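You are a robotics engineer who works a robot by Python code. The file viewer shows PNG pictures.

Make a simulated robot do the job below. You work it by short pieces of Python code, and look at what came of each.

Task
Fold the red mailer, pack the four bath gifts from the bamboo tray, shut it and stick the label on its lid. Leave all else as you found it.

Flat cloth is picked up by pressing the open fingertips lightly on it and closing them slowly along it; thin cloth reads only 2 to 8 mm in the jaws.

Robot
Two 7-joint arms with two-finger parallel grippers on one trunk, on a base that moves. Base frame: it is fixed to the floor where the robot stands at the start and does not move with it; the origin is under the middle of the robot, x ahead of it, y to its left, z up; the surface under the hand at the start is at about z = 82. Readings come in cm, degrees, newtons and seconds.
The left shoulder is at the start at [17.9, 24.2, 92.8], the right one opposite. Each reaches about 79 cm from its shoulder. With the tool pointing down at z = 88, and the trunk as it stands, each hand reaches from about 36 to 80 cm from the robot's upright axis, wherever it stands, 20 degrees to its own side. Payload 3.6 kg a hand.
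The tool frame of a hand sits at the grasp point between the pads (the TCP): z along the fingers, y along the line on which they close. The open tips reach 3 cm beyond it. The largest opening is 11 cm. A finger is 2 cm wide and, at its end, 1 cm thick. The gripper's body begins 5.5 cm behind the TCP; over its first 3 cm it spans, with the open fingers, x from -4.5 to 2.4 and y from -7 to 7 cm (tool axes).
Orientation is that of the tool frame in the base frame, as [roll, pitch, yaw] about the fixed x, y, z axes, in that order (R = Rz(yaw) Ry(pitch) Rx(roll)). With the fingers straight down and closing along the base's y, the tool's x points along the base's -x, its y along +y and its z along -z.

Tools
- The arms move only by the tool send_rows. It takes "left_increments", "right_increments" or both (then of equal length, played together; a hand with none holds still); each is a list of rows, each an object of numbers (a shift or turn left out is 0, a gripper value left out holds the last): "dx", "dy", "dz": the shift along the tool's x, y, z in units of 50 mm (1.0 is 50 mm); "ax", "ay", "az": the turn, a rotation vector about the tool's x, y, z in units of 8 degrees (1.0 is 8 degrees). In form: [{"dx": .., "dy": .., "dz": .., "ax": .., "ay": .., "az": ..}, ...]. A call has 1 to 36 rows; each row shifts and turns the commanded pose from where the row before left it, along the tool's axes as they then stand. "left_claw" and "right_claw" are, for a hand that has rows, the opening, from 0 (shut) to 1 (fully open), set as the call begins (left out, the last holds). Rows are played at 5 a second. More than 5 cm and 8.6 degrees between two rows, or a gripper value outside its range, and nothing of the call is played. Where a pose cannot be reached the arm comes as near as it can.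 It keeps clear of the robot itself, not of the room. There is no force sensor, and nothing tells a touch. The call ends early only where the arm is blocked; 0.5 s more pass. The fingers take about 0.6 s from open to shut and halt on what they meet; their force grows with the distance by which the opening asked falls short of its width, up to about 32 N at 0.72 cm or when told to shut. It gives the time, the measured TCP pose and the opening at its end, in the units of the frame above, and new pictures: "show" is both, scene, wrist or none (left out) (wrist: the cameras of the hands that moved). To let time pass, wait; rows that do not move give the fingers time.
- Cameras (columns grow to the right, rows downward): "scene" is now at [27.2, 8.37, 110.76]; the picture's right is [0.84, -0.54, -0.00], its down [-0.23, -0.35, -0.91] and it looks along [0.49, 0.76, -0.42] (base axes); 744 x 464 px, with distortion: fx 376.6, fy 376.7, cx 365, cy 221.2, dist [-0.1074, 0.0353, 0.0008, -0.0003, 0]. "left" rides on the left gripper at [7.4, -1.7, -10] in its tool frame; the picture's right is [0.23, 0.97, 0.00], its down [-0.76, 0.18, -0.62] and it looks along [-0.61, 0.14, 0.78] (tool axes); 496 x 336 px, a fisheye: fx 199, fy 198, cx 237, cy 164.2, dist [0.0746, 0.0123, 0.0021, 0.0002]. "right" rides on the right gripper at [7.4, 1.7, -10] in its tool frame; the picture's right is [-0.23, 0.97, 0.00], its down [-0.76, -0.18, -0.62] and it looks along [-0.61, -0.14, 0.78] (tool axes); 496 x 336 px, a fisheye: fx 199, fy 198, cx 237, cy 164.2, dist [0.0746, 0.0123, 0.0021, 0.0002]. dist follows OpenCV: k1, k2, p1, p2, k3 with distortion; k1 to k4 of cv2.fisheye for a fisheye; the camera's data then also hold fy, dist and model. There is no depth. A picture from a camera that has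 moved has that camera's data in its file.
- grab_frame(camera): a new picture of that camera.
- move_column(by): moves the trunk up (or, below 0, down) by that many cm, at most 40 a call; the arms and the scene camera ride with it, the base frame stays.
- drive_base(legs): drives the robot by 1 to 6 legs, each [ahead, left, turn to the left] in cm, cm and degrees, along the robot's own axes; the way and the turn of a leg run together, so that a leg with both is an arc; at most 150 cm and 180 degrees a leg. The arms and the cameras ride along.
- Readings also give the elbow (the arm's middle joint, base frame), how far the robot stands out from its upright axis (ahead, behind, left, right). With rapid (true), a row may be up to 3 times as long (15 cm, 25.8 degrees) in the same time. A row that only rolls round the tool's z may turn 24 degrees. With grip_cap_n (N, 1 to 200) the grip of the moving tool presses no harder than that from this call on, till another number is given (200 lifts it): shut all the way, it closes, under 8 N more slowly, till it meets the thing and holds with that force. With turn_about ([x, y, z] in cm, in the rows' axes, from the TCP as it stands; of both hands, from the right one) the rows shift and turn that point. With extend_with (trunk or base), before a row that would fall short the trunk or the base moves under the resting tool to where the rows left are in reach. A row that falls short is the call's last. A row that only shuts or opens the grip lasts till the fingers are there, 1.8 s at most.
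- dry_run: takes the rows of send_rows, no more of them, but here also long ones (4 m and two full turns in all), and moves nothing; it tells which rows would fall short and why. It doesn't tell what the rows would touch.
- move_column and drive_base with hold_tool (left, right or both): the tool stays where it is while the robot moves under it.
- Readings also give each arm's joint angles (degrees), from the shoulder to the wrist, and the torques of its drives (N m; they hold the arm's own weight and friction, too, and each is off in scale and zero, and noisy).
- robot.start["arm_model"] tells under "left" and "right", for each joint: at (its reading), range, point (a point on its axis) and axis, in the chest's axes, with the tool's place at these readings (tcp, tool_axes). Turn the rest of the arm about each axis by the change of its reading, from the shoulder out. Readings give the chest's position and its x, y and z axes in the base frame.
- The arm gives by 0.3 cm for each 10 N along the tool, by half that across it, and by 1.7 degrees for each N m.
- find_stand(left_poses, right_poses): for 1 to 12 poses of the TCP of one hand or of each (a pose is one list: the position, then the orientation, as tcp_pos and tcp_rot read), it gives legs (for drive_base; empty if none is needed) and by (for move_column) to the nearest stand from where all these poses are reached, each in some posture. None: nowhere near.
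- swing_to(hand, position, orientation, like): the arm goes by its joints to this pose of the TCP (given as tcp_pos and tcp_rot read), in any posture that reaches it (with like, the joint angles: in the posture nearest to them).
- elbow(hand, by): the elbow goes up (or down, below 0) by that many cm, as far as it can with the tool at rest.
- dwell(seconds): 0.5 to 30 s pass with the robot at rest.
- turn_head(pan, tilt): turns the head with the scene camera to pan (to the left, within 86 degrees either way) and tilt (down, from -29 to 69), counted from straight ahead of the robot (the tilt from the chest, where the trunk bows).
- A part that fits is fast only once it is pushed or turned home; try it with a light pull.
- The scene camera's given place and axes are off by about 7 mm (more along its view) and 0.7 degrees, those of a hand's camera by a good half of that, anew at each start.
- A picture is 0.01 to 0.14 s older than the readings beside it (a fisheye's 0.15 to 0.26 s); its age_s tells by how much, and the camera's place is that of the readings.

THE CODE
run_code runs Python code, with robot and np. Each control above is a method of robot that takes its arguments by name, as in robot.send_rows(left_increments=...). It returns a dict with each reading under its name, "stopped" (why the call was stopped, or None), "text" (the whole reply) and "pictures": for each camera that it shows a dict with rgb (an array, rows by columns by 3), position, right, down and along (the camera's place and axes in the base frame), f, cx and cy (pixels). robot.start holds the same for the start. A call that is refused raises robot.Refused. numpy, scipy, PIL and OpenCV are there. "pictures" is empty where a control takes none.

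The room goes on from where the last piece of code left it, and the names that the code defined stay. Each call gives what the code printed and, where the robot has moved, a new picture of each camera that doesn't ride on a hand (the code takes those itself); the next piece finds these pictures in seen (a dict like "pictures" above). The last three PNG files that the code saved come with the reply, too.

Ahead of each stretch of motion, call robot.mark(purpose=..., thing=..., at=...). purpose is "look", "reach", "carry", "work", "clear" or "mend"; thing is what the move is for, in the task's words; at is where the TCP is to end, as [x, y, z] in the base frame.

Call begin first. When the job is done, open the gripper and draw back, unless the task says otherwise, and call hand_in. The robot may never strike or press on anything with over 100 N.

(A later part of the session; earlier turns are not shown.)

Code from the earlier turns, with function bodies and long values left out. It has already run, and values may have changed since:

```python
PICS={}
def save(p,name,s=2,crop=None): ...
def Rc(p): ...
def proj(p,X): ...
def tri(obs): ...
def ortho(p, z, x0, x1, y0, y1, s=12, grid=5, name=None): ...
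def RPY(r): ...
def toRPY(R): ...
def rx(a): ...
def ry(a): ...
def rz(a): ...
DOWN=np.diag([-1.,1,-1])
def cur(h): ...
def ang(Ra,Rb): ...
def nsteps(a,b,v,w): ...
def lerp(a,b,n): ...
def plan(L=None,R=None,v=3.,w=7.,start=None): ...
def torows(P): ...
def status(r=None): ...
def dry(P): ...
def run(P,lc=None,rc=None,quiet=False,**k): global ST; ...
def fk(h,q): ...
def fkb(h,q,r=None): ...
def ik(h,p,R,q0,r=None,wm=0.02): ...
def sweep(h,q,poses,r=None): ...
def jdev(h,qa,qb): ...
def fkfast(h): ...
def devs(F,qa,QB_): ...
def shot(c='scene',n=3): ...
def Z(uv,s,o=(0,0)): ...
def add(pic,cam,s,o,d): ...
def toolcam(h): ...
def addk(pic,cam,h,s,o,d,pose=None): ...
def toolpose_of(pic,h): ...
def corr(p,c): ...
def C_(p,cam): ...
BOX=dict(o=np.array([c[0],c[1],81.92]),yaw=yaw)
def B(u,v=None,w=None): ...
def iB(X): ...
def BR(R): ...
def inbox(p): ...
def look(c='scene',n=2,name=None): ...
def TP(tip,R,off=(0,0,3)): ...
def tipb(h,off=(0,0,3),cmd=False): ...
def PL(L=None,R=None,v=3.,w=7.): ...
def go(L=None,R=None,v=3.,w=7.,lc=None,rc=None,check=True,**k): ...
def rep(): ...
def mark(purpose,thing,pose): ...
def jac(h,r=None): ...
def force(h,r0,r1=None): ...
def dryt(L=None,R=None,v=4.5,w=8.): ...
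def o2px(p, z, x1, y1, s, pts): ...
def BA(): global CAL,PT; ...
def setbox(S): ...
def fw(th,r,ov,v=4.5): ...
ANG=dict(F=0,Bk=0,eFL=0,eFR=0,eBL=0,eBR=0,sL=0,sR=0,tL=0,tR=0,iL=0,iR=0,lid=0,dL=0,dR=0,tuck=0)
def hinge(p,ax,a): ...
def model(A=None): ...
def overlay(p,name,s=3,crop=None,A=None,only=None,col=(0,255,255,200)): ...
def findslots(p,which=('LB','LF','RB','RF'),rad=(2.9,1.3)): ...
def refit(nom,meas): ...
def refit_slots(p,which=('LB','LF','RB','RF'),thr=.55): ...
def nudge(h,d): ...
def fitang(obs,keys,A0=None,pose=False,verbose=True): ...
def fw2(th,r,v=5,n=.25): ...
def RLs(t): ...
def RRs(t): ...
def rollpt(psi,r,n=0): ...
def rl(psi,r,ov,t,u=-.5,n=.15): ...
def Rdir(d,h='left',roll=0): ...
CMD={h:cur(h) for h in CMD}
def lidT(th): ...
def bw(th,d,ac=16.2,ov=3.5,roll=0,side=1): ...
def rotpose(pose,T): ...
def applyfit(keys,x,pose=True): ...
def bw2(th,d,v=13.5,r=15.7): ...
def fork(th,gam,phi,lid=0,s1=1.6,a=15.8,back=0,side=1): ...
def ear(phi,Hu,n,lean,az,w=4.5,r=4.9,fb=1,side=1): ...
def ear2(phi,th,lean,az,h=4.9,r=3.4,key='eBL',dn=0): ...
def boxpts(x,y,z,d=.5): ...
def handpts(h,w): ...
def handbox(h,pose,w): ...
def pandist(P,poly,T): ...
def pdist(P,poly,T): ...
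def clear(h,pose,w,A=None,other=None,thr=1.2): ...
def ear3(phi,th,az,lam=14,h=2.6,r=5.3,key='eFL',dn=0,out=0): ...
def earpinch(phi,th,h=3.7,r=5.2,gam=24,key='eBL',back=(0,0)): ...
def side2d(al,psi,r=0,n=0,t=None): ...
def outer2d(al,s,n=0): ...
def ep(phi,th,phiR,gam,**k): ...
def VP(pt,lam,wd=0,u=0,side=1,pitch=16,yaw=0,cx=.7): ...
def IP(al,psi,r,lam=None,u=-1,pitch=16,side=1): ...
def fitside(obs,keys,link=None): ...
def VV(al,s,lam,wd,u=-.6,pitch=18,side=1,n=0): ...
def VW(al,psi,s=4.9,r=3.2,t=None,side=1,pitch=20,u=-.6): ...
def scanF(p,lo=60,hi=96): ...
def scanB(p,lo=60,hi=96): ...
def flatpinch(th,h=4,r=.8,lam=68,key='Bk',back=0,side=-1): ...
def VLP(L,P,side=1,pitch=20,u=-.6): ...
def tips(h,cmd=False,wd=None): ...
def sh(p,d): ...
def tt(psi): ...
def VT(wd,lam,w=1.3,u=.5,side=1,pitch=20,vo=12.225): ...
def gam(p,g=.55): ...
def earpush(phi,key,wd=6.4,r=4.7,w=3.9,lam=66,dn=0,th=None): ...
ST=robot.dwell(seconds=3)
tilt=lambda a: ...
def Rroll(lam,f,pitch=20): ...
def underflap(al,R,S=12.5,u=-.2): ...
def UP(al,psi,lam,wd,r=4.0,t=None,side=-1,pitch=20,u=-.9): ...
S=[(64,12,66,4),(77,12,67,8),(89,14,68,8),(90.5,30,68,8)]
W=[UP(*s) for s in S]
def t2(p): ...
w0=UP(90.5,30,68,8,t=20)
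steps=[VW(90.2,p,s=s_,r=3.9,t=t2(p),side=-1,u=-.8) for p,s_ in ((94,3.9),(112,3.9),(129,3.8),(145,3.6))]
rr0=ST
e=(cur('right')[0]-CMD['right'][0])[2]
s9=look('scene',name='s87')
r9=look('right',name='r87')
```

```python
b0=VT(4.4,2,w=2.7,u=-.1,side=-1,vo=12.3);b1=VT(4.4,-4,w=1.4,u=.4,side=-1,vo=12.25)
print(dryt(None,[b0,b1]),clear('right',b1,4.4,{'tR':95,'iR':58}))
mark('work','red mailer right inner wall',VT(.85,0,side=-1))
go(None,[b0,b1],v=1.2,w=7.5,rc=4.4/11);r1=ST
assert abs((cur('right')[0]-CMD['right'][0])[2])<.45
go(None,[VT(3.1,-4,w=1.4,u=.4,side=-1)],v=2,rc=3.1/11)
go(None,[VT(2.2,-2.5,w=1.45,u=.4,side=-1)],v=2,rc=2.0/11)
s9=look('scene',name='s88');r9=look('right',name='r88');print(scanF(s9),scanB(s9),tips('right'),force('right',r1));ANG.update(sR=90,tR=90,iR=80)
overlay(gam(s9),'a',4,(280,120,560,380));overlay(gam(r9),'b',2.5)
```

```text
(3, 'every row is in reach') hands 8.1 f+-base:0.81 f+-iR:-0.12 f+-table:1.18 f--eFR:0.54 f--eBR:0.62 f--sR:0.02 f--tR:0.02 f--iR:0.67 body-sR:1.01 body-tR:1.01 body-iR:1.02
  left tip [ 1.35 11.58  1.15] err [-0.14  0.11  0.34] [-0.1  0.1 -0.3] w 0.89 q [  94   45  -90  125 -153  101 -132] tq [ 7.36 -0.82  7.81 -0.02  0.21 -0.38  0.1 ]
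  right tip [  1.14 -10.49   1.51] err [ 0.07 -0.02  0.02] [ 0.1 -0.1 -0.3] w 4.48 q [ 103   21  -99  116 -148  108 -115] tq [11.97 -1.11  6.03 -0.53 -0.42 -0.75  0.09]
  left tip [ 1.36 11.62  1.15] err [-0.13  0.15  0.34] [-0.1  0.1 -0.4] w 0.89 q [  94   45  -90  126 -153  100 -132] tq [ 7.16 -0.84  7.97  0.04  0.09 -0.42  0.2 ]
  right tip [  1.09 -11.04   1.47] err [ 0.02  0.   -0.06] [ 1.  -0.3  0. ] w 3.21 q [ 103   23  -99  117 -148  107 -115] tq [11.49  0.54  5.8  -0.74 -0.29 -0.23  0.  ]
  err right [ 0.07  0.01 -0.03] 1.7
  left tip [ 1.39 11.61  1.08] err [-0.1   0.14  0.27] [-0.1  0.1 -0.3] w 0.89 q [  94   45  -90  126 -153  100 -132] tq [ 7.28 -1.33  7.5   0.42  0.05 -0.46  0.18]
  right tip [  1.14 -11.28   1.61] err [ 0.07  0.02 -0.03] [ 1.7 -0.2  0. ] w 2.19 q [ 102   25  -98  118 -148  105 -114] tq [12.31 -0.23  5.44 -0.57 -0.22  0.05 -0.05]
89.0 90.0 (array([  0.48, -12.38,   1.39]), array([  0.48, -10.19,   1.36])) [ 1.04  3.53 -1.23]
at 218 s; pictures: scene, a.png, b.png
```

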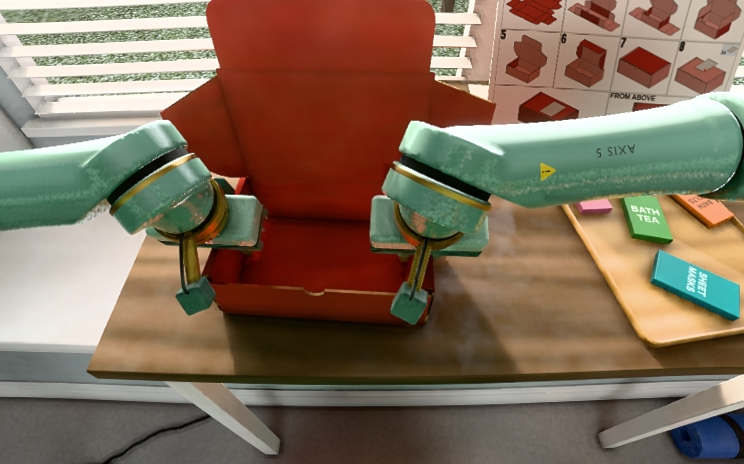

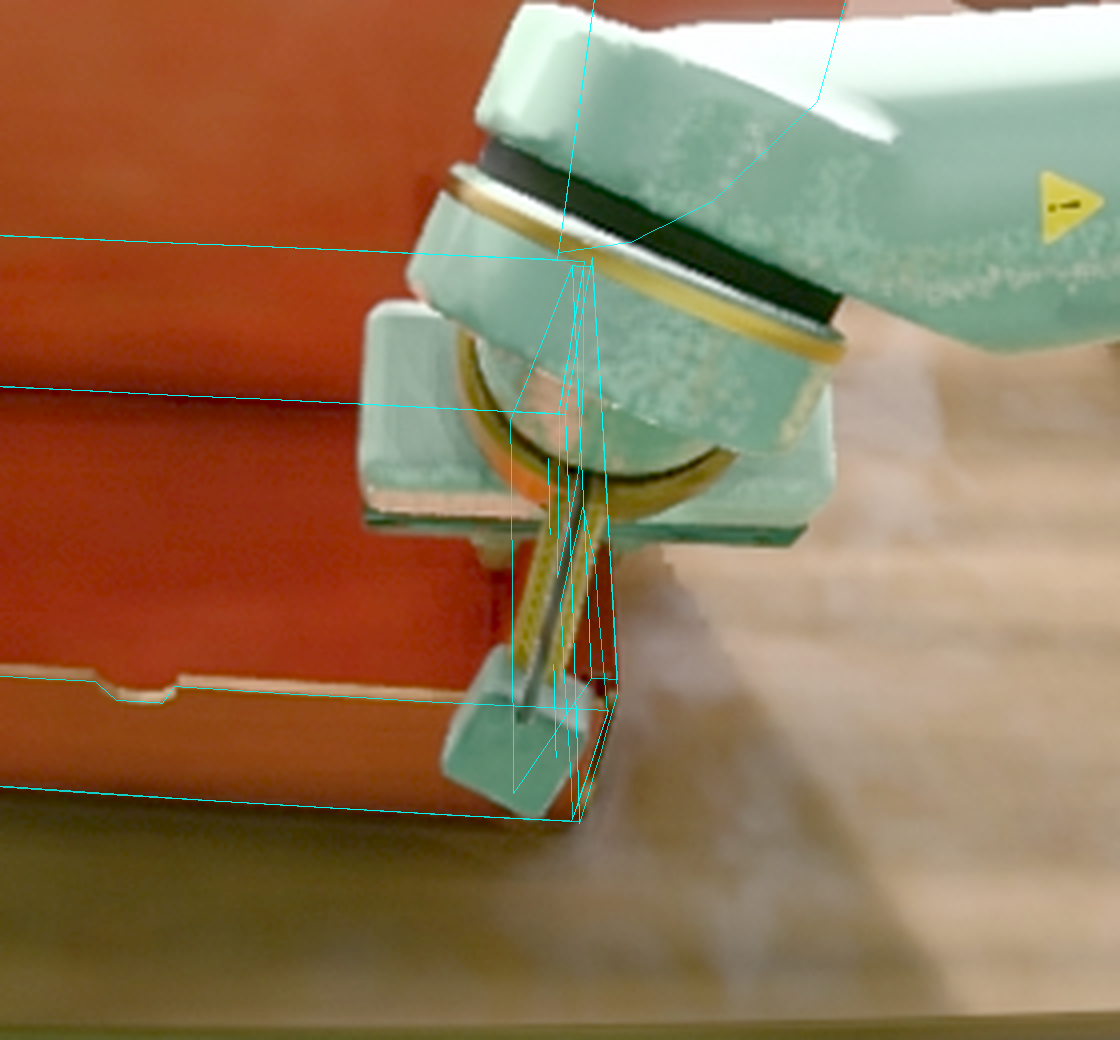

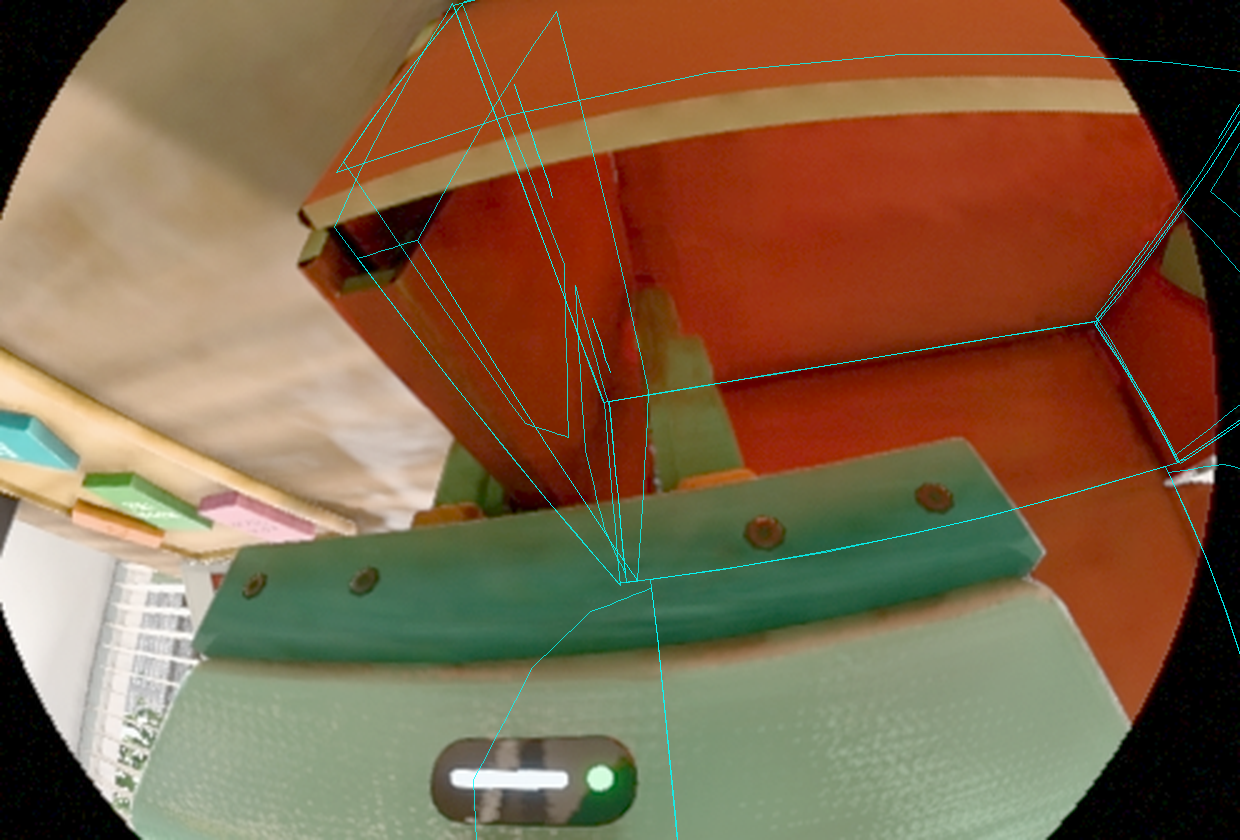

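```python
print(BOX); print(ANG)
for h in CMD: print(h,CMD[h],cur(h))
print(ST.keys())
```

```text
{'o': array([60.03, 66.45, 82.2 ]), 'yaw': np.float64(-9.51475225613632)}
{'F': 86.5, 'Bk': 90.5, 'eFL': 90, 'eFR': 92, 'eBL': 90, 'eBR': 92, 'sL': 90, 'sR': 90, 'tL': 90, 'tR': 90, 'iL': 90, 'iR': 80, 'lid': -1.7767884254841442, 'dL': 37.91924376206011, 'dR': 0, 'tuck': 0}
left (array([62.29, 77.72, 85.79]), array([[-0.91,  0.16,  0.37],
       [ 0.15,  0.99, -0.06],
       [-0.37,  0.  , -0.93]])) (array([62.22, 77.87, 86.06]), array([[-0.91,  0.17,  0.37],
       [ 0.16,  0.99, -0.06],
       [-0.37, -0.  , -0.93]]))
right (array([58.2 , 55.34, 86.66]), array([[-0.93,  0.17,  0.33],
       [ 0.14,  0.99, -0.1 ],
       [-0.34, -0.04, -0.94]])) (array([58.27, 55.35, 86.63]), array([[-0.93,  0.17,  0.34],
       [ 0.15,  0.99, -0.07],
       [-0.35, -0.01, -0.94]]))
dict_keys(['stopped', 'text', 'time_s', 'left_tcp_pos', 'left_tcp_rot', 'left_gripper_width', 'left_joint angles', 'left_joint torques', 'left_elbow', 'right_tcp_pos', 'right_tcp_rot', 'right_gripper_width', 'right_joint angles', 'right_joint torques', 'right_elbow', "right joints allow a turn about the tool's z of", 'trunk travel left (down, up)', 'robot x, y, heading', 'stands out', 'chest position', 'chest axes', 'head pan, tilt', 'pictures'])
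at 218 s; pictures: none, as the robot has not moved
```

```python
r0=dict(ST)
p=VT(.95,-.5,w=1.55,u=.4,side=-1,vo=12.3)
mark('work','press the right inner wall out against the ears',p)
go(None,[p],v=2,rc=.4/11)
print(tips('right'),force('right',r0),force('left',r0))
q=look('right');save(q,'a',2)
s=look('scene');save(s,'b',2)
```

```text
left tip [ 1.39 11.58  1.08] err [-0.1   0.11  0.27] [-0.1  0.1 -0.3] w 0.89 q [  94   45  -90  126 -153  100 -132] tq [ 7.13 -0.7   8.2   0.19  0.13 -0.53  0.18]
  right tip [  1.21 -11.93   1.64] err [ 0.15 -0.06 -0.14] [ 0.  -0.1 -0.2] w 0.9 q [ 102   27  -98  120 -148  104 -114] tq [13.21 -0.7   7.12 -0.38 -0.46 -0.53  0.15]
(array([  0.55, -12.38,   1.41]), array([  0.56, -11.48,   1.4 ])) [-0.25 -2.06 -2.95] [-0.12 -1.03 -0.68]
at 219 s; pictures: scene, a.png, b.png
```

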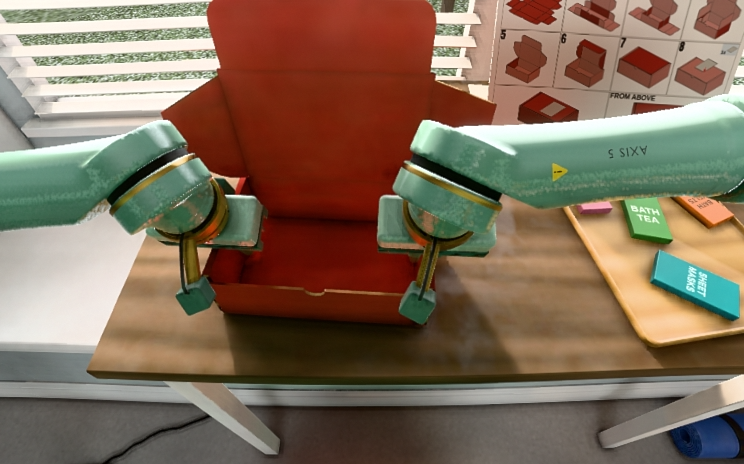

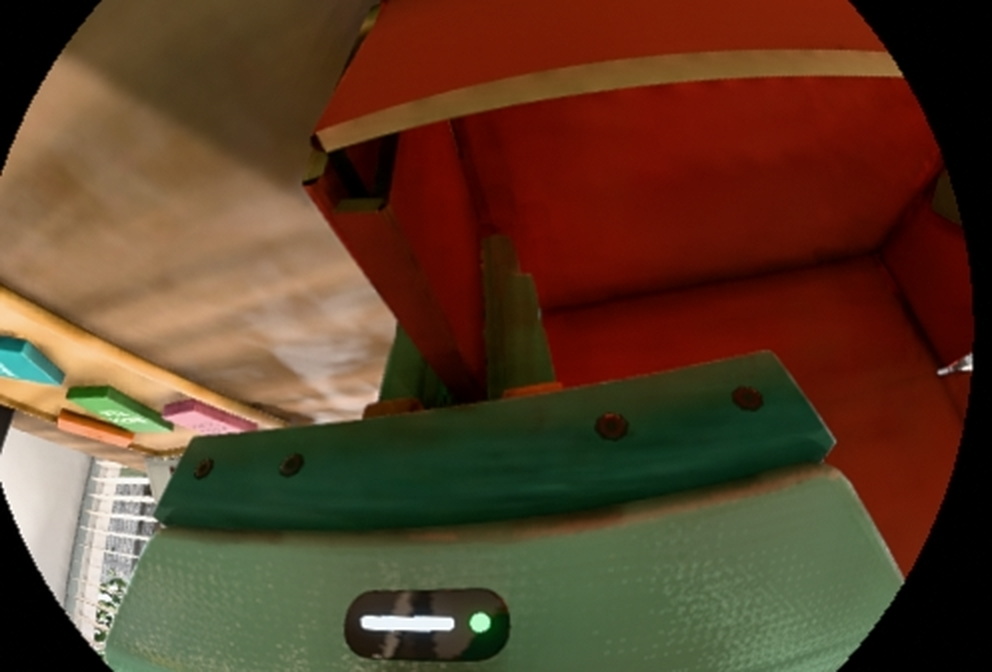

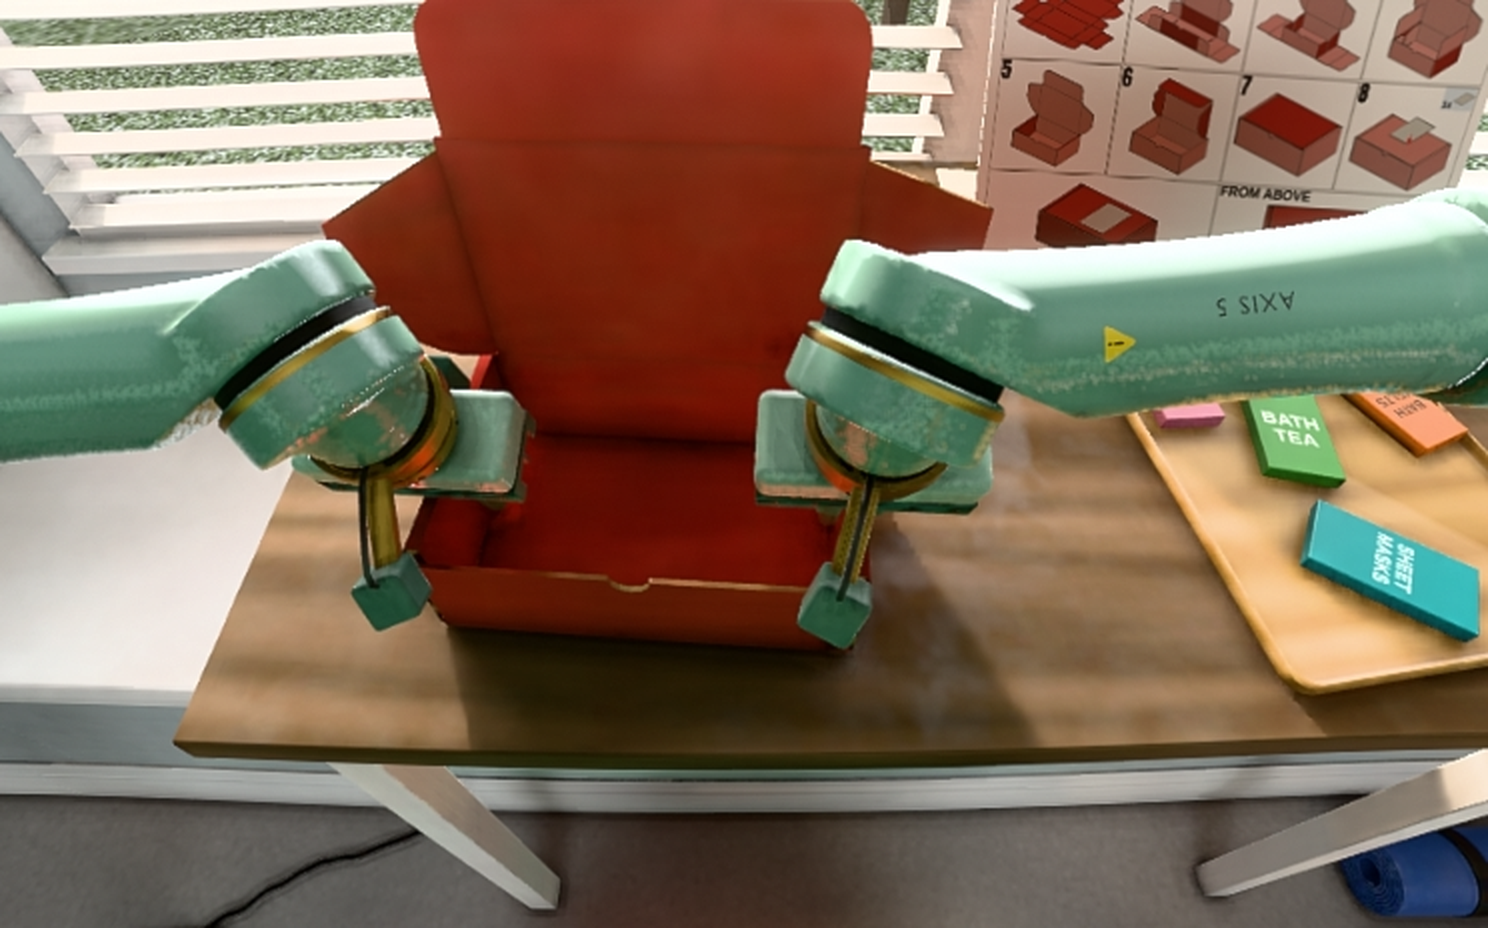

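```python
r0=dict(ST)
p=VP((11.85,-.2),0,0,1.2,-1,23)
mark('work','press the top of the right wall down so its tabs drop into the slots',p)
go(None,[p],v=.55,rc=.82/11)
print(tips('right'),force('right',r0),force('left',r0))
q=look('right');save(gam(q),'a',2)
q=look('left');save(gam(q),'b',2)
```

```text
err right [-0.36  0.02  0.71] 0.6
  left tip [ 1.37 11.6   1.08] err [-0.12  0.12  0.27] [ 0.   0.1 -0.2] w 0.89 q [  94   45  -90  126 -153  101 -132] tq [ 7.35 -0.84  8.01  0.97  0.6  -0.41  0.11]
  right tip [  1.46 -11.9    0.78] err [-0.36 -0.04  0.71] [-0.2  0.5 -0.4] w 0.97 q [ 104   26 -102  120 -150  101 -110] tq [ 7.96 -0.87  2.44 -1.51 -0.57 -1.06  0.19]
(array([  0.81, -12.39,   0.51]), array([  0.81, -11.42,   0.51])) [-4.69 -3.01 17.41] [ 2.77 -0.16 -1.69]
at 220 s; pictures: scene, a.png, b.png
```

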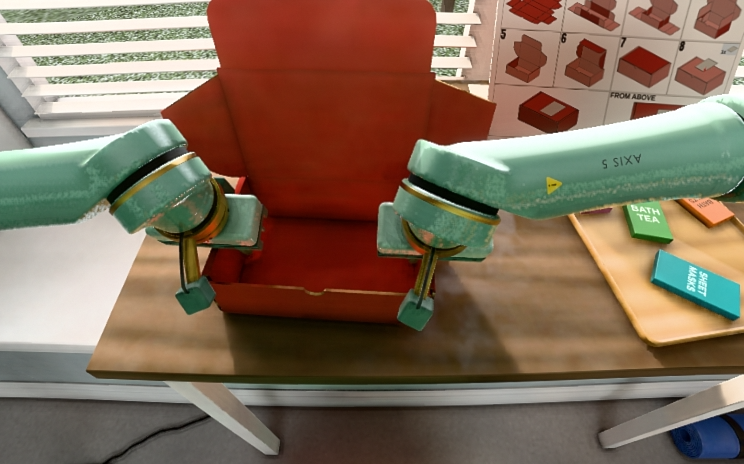

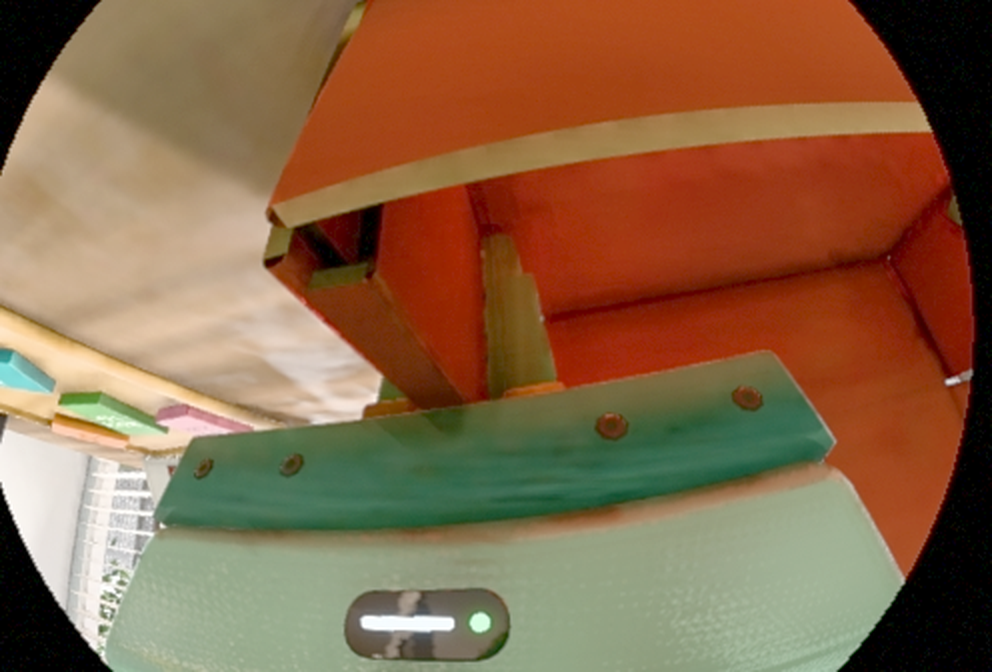

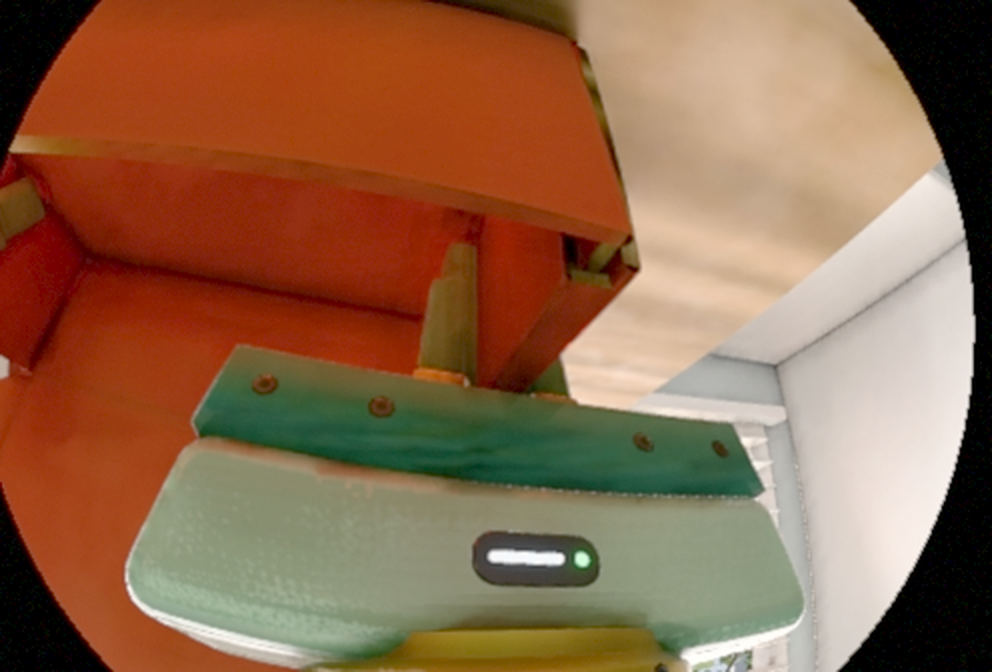

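```python
p=VP((11.85,1.2),0,0,.8,-1,22)
mark('clear','let go of the right wall of the mailer',p)
go(None,[p],v=.6,rc=2.4/11)
print(tips('right'))
q=look('right',name='rlock');save(gam(q),'a',2)
q=look('left',name='rlockL');save(gam(q),'b',2)
```

```text
left tip [ 1.38 11.57  1.08] err [-0.11  0.09  0.27] [-0.1  0.1 -0.3] w 0.89 q [  94   45  -90  126 -153  101 -132] tq [ 7.25 -0.52  8.22 -0.46  0.43 -0.38  0.02]
  right tip [  1.63 -11.75   1.44] err [ 0.17  0.11 -0.02] [-0.  -0.2 -0.1] w 2.34 q [ 104   26 -101  120 -148  101 -111] tq [12.47  0.45  6.15 -0.37 -0.5  -0.09  0.17]
(array([  0.98, -12.91,   1.18]), array([  0.99, -10.57,   1.18]))
at 221 s; pictures: scene, a.png, b.png
```

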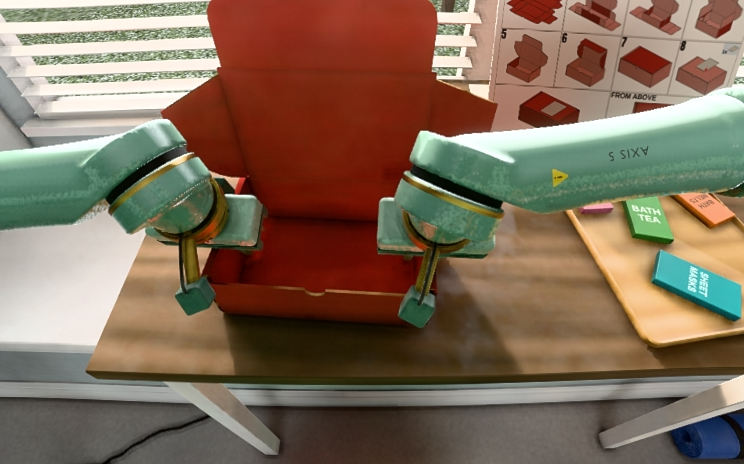

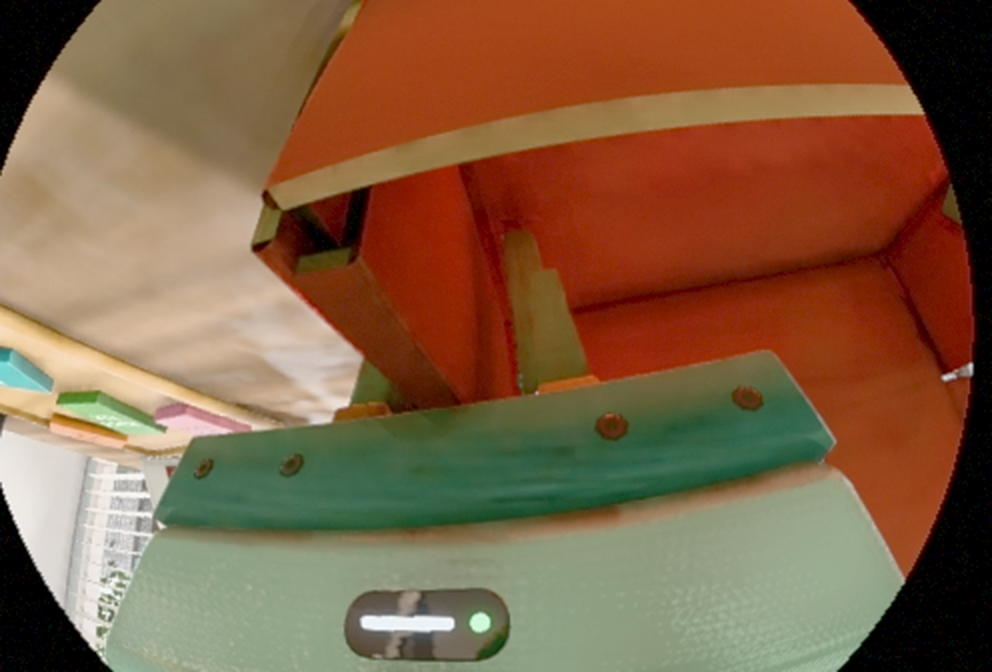

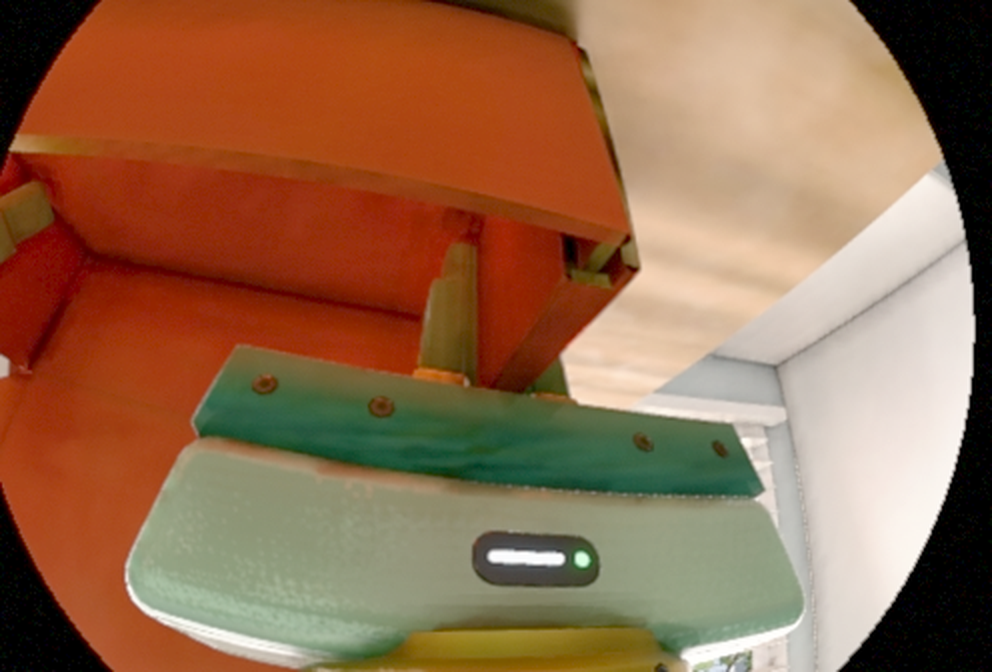

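```python
print([(k,np.round(v['position'],1)) for k,v in PICS.items() if k.startswith('s')])
for n,k in zip('abc',['s55','s57','s80']): save(PICS[k],n,4,crop=(494,130,744,380))
```

```text
[('scene0', array([ 27.2,   8.4, 110.8])), ('s1', array([ 31.2,   3.8, 113. ])), ('s2', array([ 16.1,   3.8, 142.4])), ('s3', array([ 14.9,  -0. , 136.2])), ('s4', array([ 26.6,  65.6, 136.2])), ('s5', array([ 27.2,  65.2, 135.5])), ('s6', array([ 26.6,  65.6, 136.1])), ('s7', array([ 26.5,  65.6, 136.1])), ('s8', array([ 26.5,  65.7, 136.1])), ('s9', array([ 27.3,  65.2, 135.3])), ('s10', array([ 27.2,  65.1, 135.3])), ('s11', array([ 27.3,  65.1, 135.3])), ('s12', array([ 27.3,  65.1, 135.3])), ('s13', array([ 27.2,  65.1, 135.3])), ('s14', array([ 27.2,  65.1, 135.3])), ('s15', array([ 27.2,  65.1, 135.5])), ('s16', array([ 27.2,  65.1, 135.3])), ('s17', array([ 27.2,  65.1, 135.3])), ('s18', array([ 27.4,  65.1, 135.3])), ('s19', array([ 32.7,  64.5, 123.1])), ('s20', array([ 32.7,  64.5, 123.1])), ('s21', array([ 32.7,  64.5, 123. ])), ('s22', array([ 32.6,  64.5, 123.1])), ('s23', array([ 32.6,  64.5, 123.1])), ('s24', array([ 32.7,  64.5, 122.9])), ('s25', array([ 32.7,  64.5, 122.9])), ('s26', array([ 32.6,  64.5, 123. ])), ('s27', array([ 32.6,  64.5, 123.1])), ('s28', array([ 32.6,  64.6, 123.1])), ('s29', array([ 32.6,  64.6, 123. ])), ('s31', array([ 32.7,  64.6, 123. ])), ('s32', array([ 32.6,  64.5, 123. ])), ('s33', array([ 32.5,  64.5, 123.1])), ('s34', array([ 32.5,  64.5, 123.1])), ('s36', array([ 32.6,  64.5, 123. ])), ('s40', array([ 32.7,  64.5, 122.8])), ('s41', array([ 32.7,  64.5, 122.8])), ('s42', array([ 32.7,  64.5, 122.8])), ('s43', array([ 32.7,  64.5, 122.8])), ('s44', array([ 32.6,  64.5, 123. ])), ('s45', array([ 32.5,  64.6, 123.3])), ('s46', array([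 32.6,  64.5, 123.1])), ('s47', array([ 32.6,  64.6, 123.1])), ('s48', array([ 32.6,  64.6, 123. ])), ('s49', array([ 32.6,  64.6, 123.1])), ('s50', array([ 32.6,  64.6, 123.1])), ('s51', array([ 32.5,  64.5, 123.1])), ('s52', array([ 32.4,  64.5, 123.1])), ('s53', array([ 32.4,  64.5, 123.1])), ('s54', array([ 32.7,  64.5, 123. ])), ('s55', array([ 32.6,  64.5, 123.1])), ('s56', array([ 32.7,  64.5, 123. ])), ('s57', array([ 32.7,  64.5, 123. ])), ('s58', array([ 32.7,  64.5, 123. ])), ('s59', array([ 32.7,  64.5, 122.9])), ('s60', array([ 32.8,  64.5, 122.9])), ('s61', array([ 32.8,  64.5, 122.9])), ('s62', array([ 32.8,  64.5, 122.9])), ('s63', array([ 32.5,  64.5, 123. ])), ('s64', array([ 32.7,  64.5, 123. ])), ('s65', array([ 32.7,  64.5, 123. ])), ('s66', array([ 32.7,  64.5, 123. ])), ('s67', array([ 32.7,  64.5, 123. ])), ('s68', array([ 32.6,  64.5, 123.1])), ('s70', array([ 32.7,  64.5, 123. ])), ('s71', array([ 32.7,  64.5, 123.1])), ('s72', array([ 32.7,  64.5, 123. ])), ('s73', array([ 32.7,  64.5, 123. ])), ('s75', array([ 32.7,  64.5, 123. ])), ('s78', array([ 32.7,  64.5, 123.1])), ('s79', array([ 32.7,  64.5, 123.1])), ('s80', array([ 32.7,  64.5, 123.1])), ('s81', array([ 32.7,  64.5, 123.1])), ('s82', array([ 32.7,  64.5, 123. ])), ('s83', array([ 32.7,  64.5, 123. ])), ('s84', array([ 32.7,  64.5, 123. ])), ('s85', array([ 32.7,  64.5, 123. ])), ('s86', array([ 32.7,  64.5, 123. ])), ('s87', array([ 32.7,  64.6, 123. ])), ('s88', array([ 32.7,  64.5, 123.1]))]
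at 221 s; pictures: a.png, b.png, c.png
```

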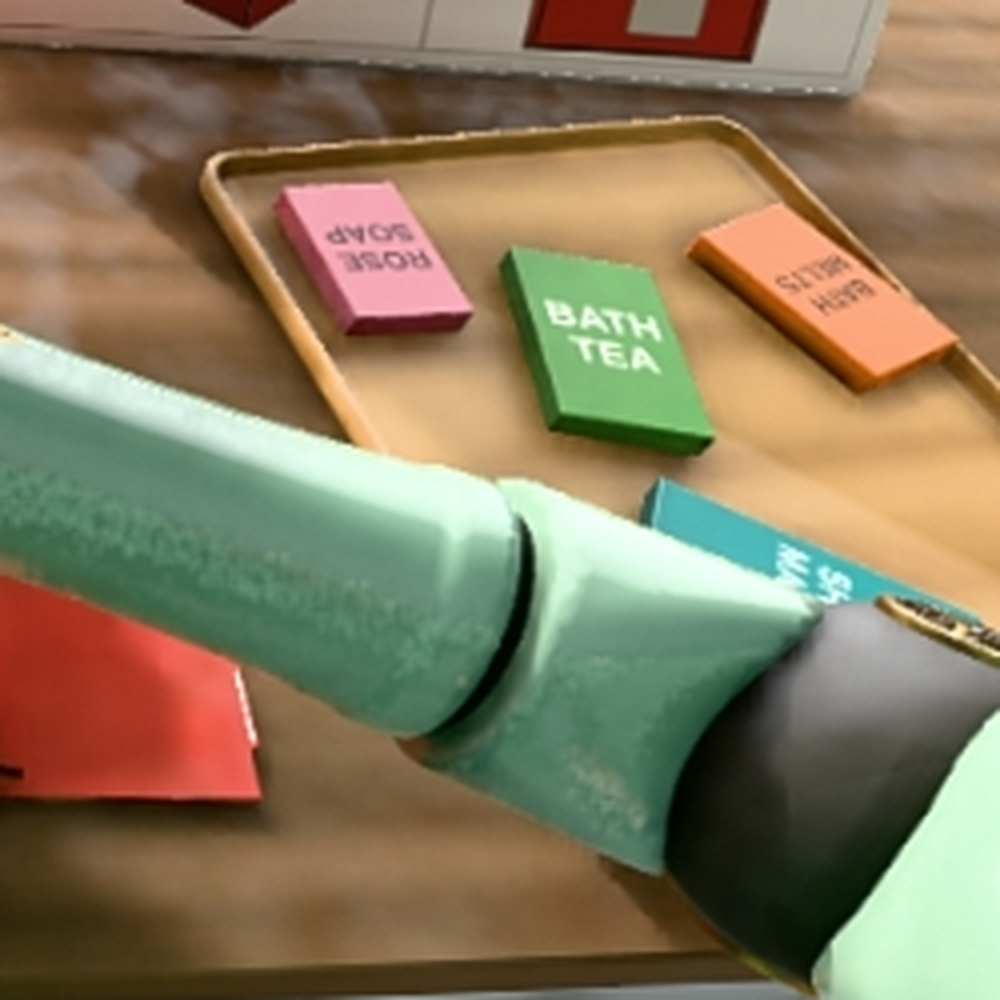

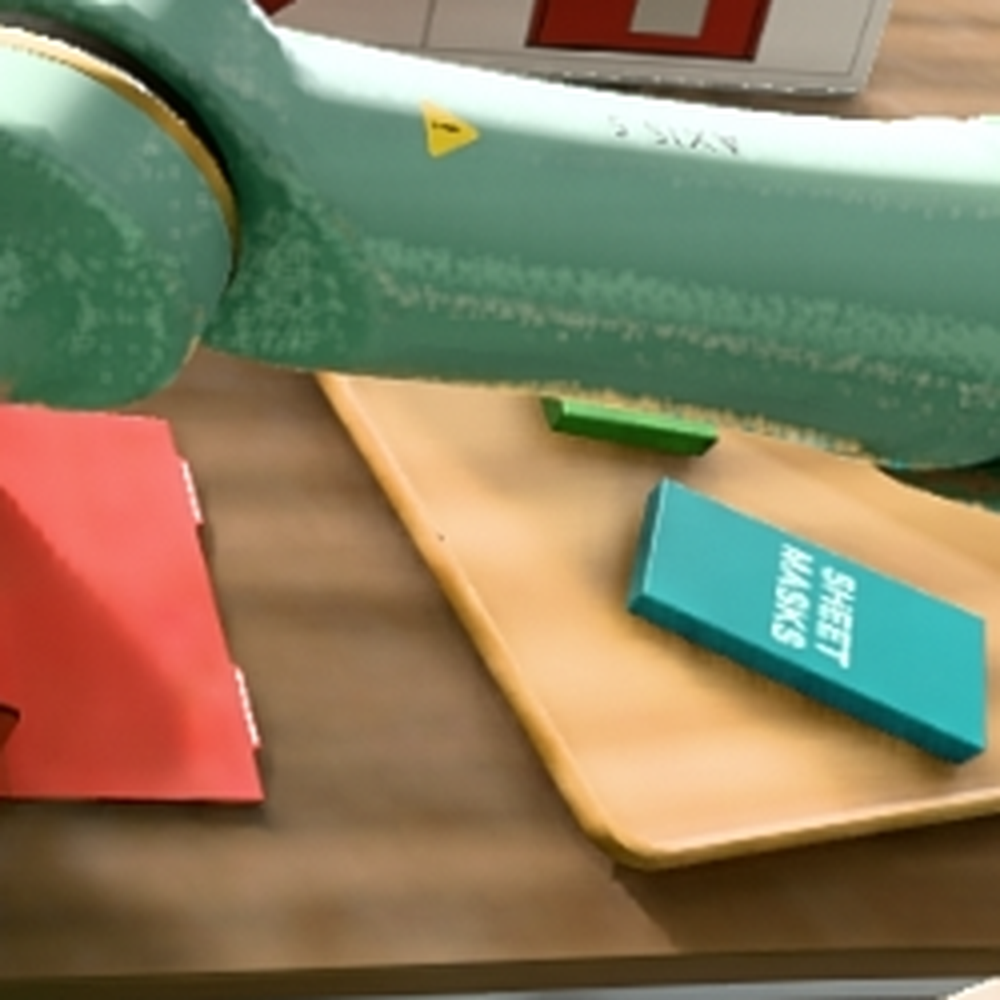

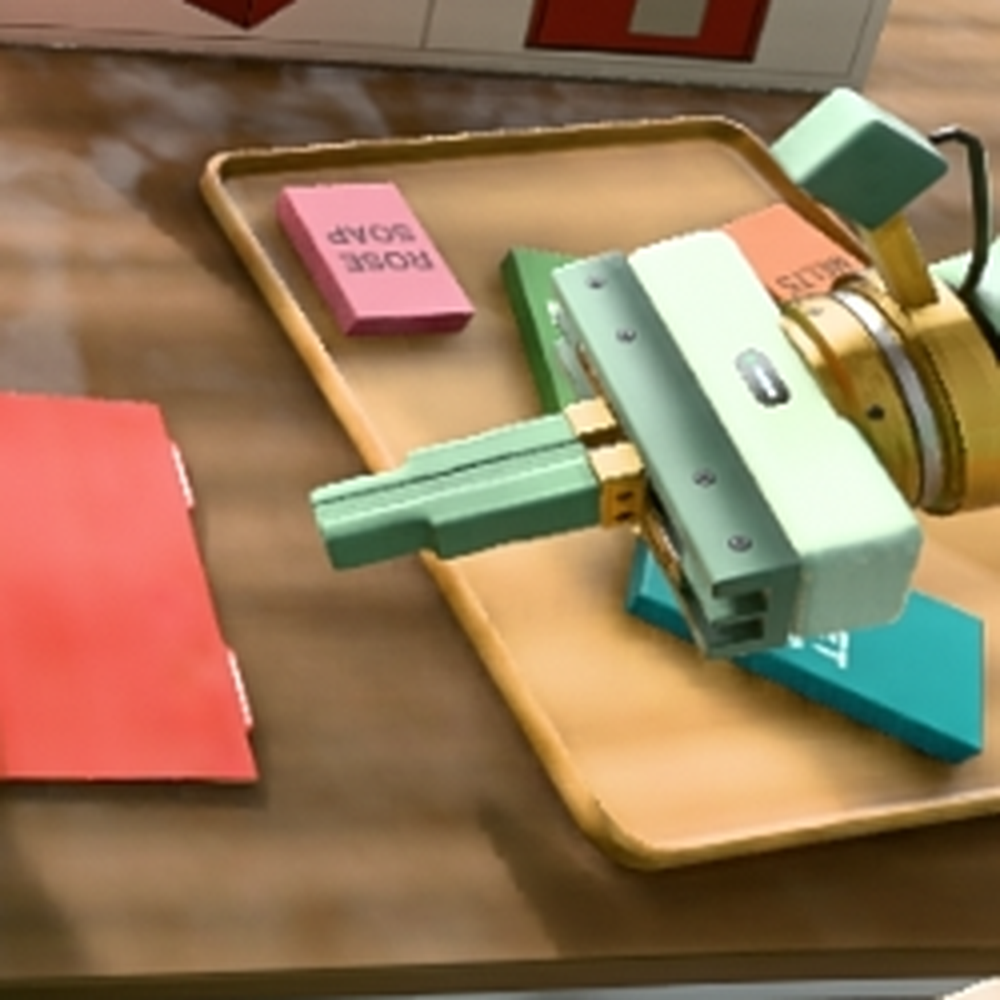

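```python
for n,k in zip('abc',['s2','s3','s4']): save(PICS[k],n,2)
```

```text
at 221 s; pictures: a.png, b.png, c.png
```

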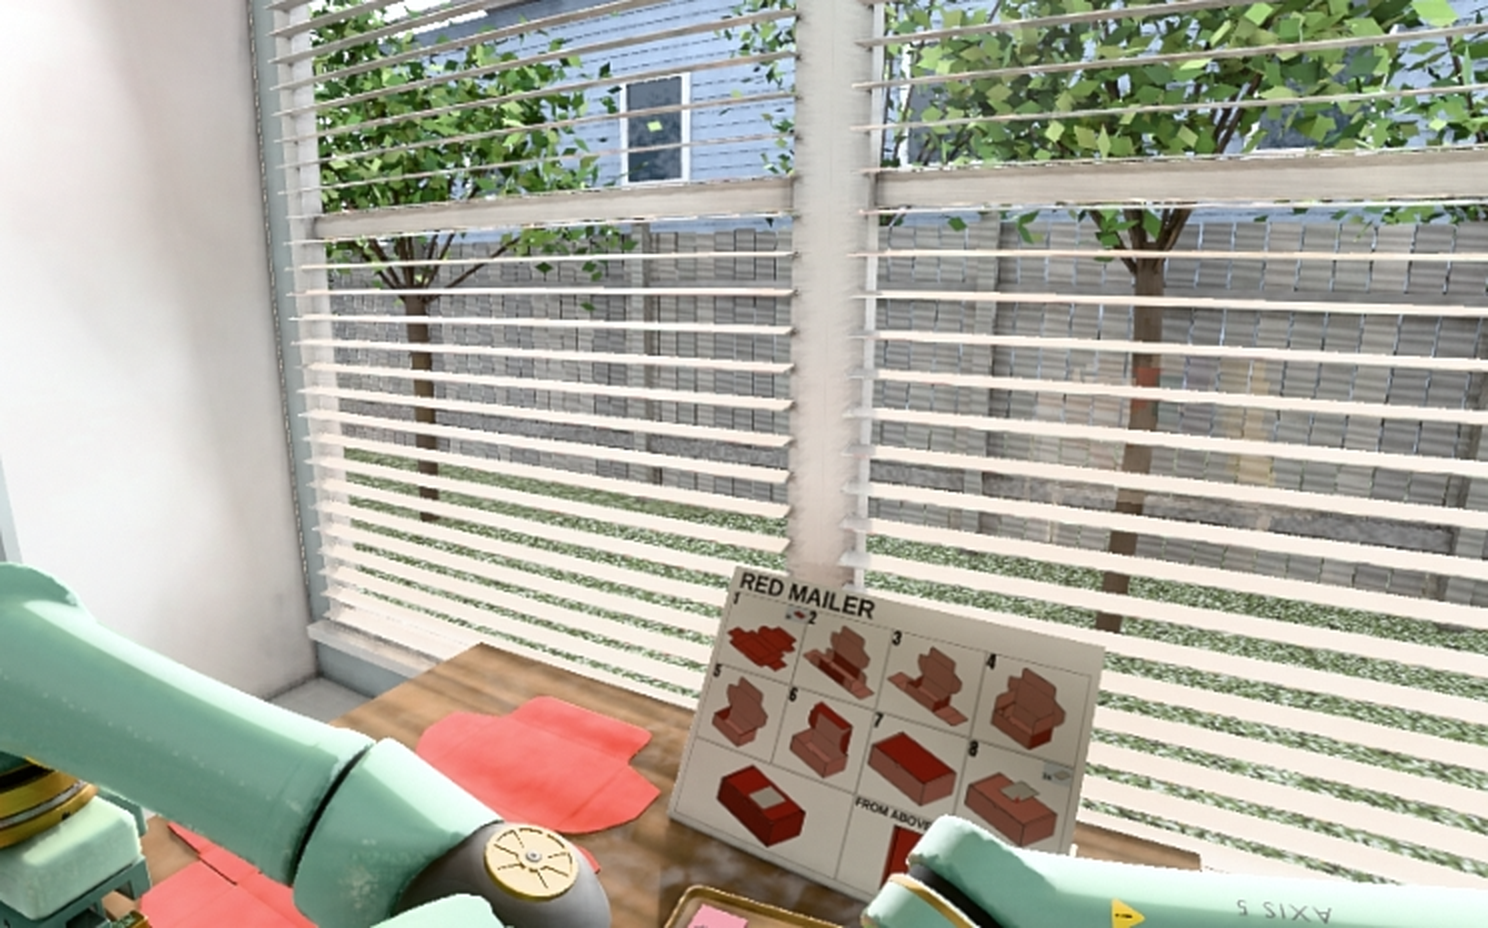

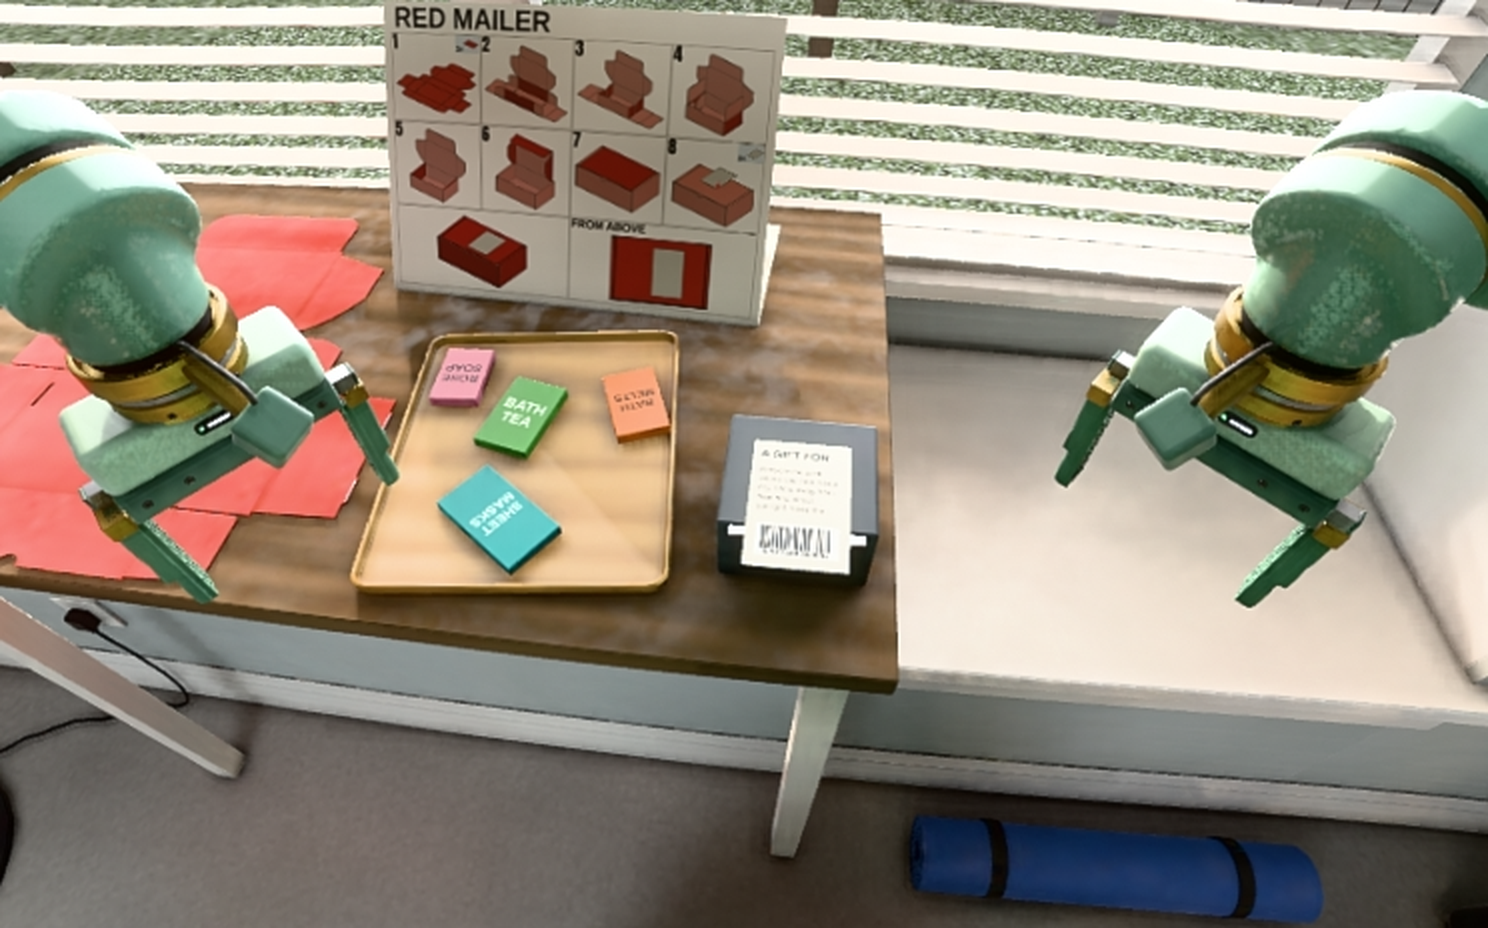

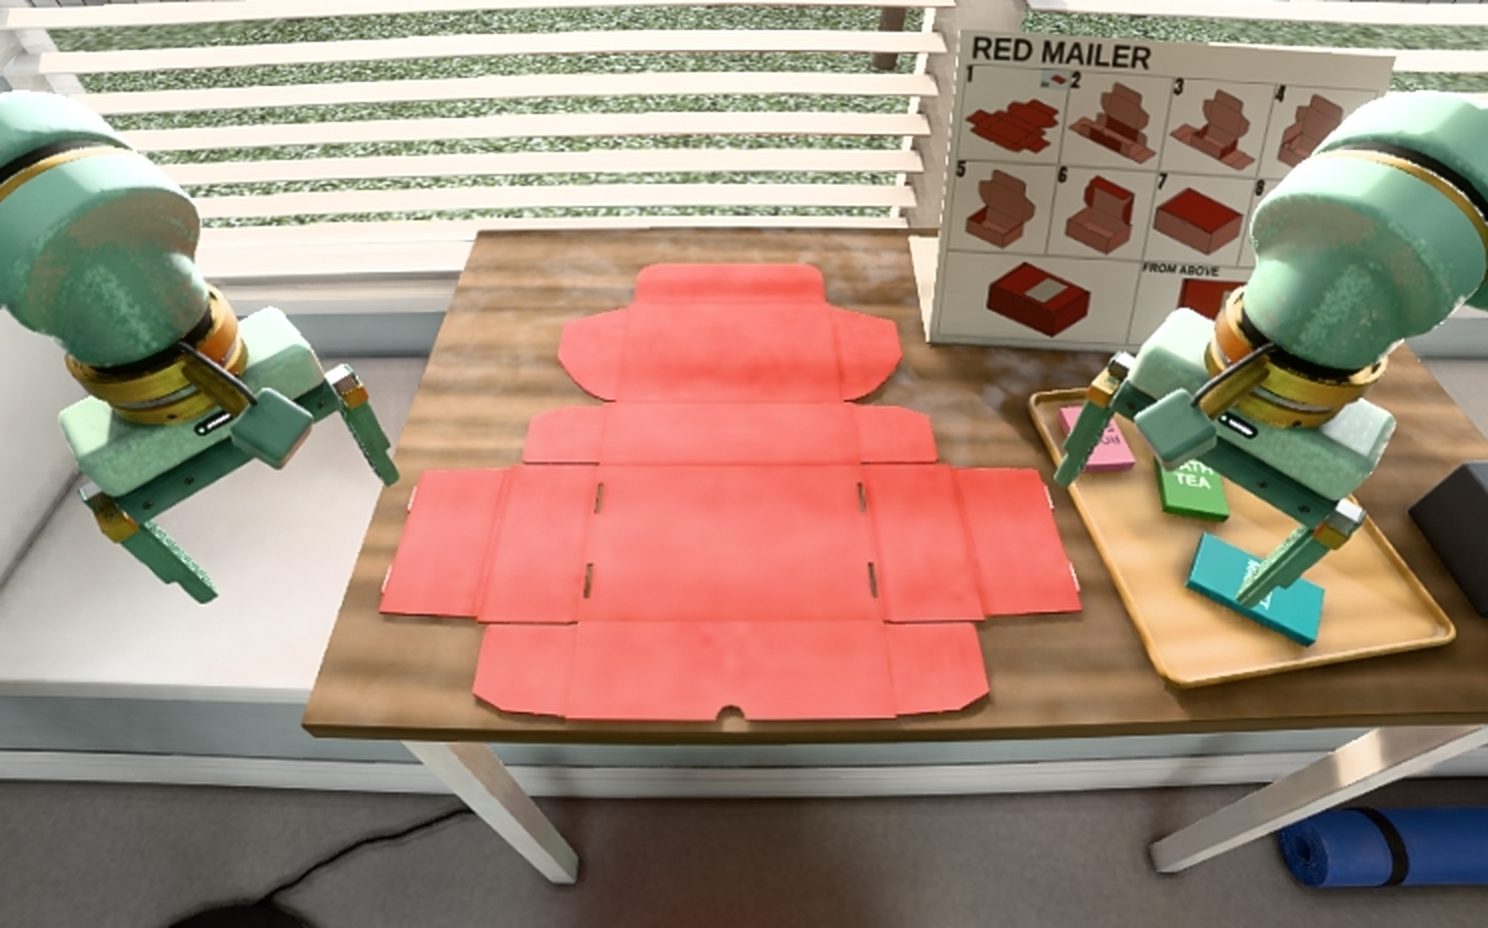

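```python
save(PICS['s3'],'a',6,crop=(170,155,350,305))
print('cal' , [k for k in PICS['s3'].keys()])
```

```text
cal ['position', 'right', 'down', 'along', 'f', 'cx', 'cy', 'fy', 'dist', 'model', 'age_s', 'rgb']
at 221 s; pictures: a.png
```

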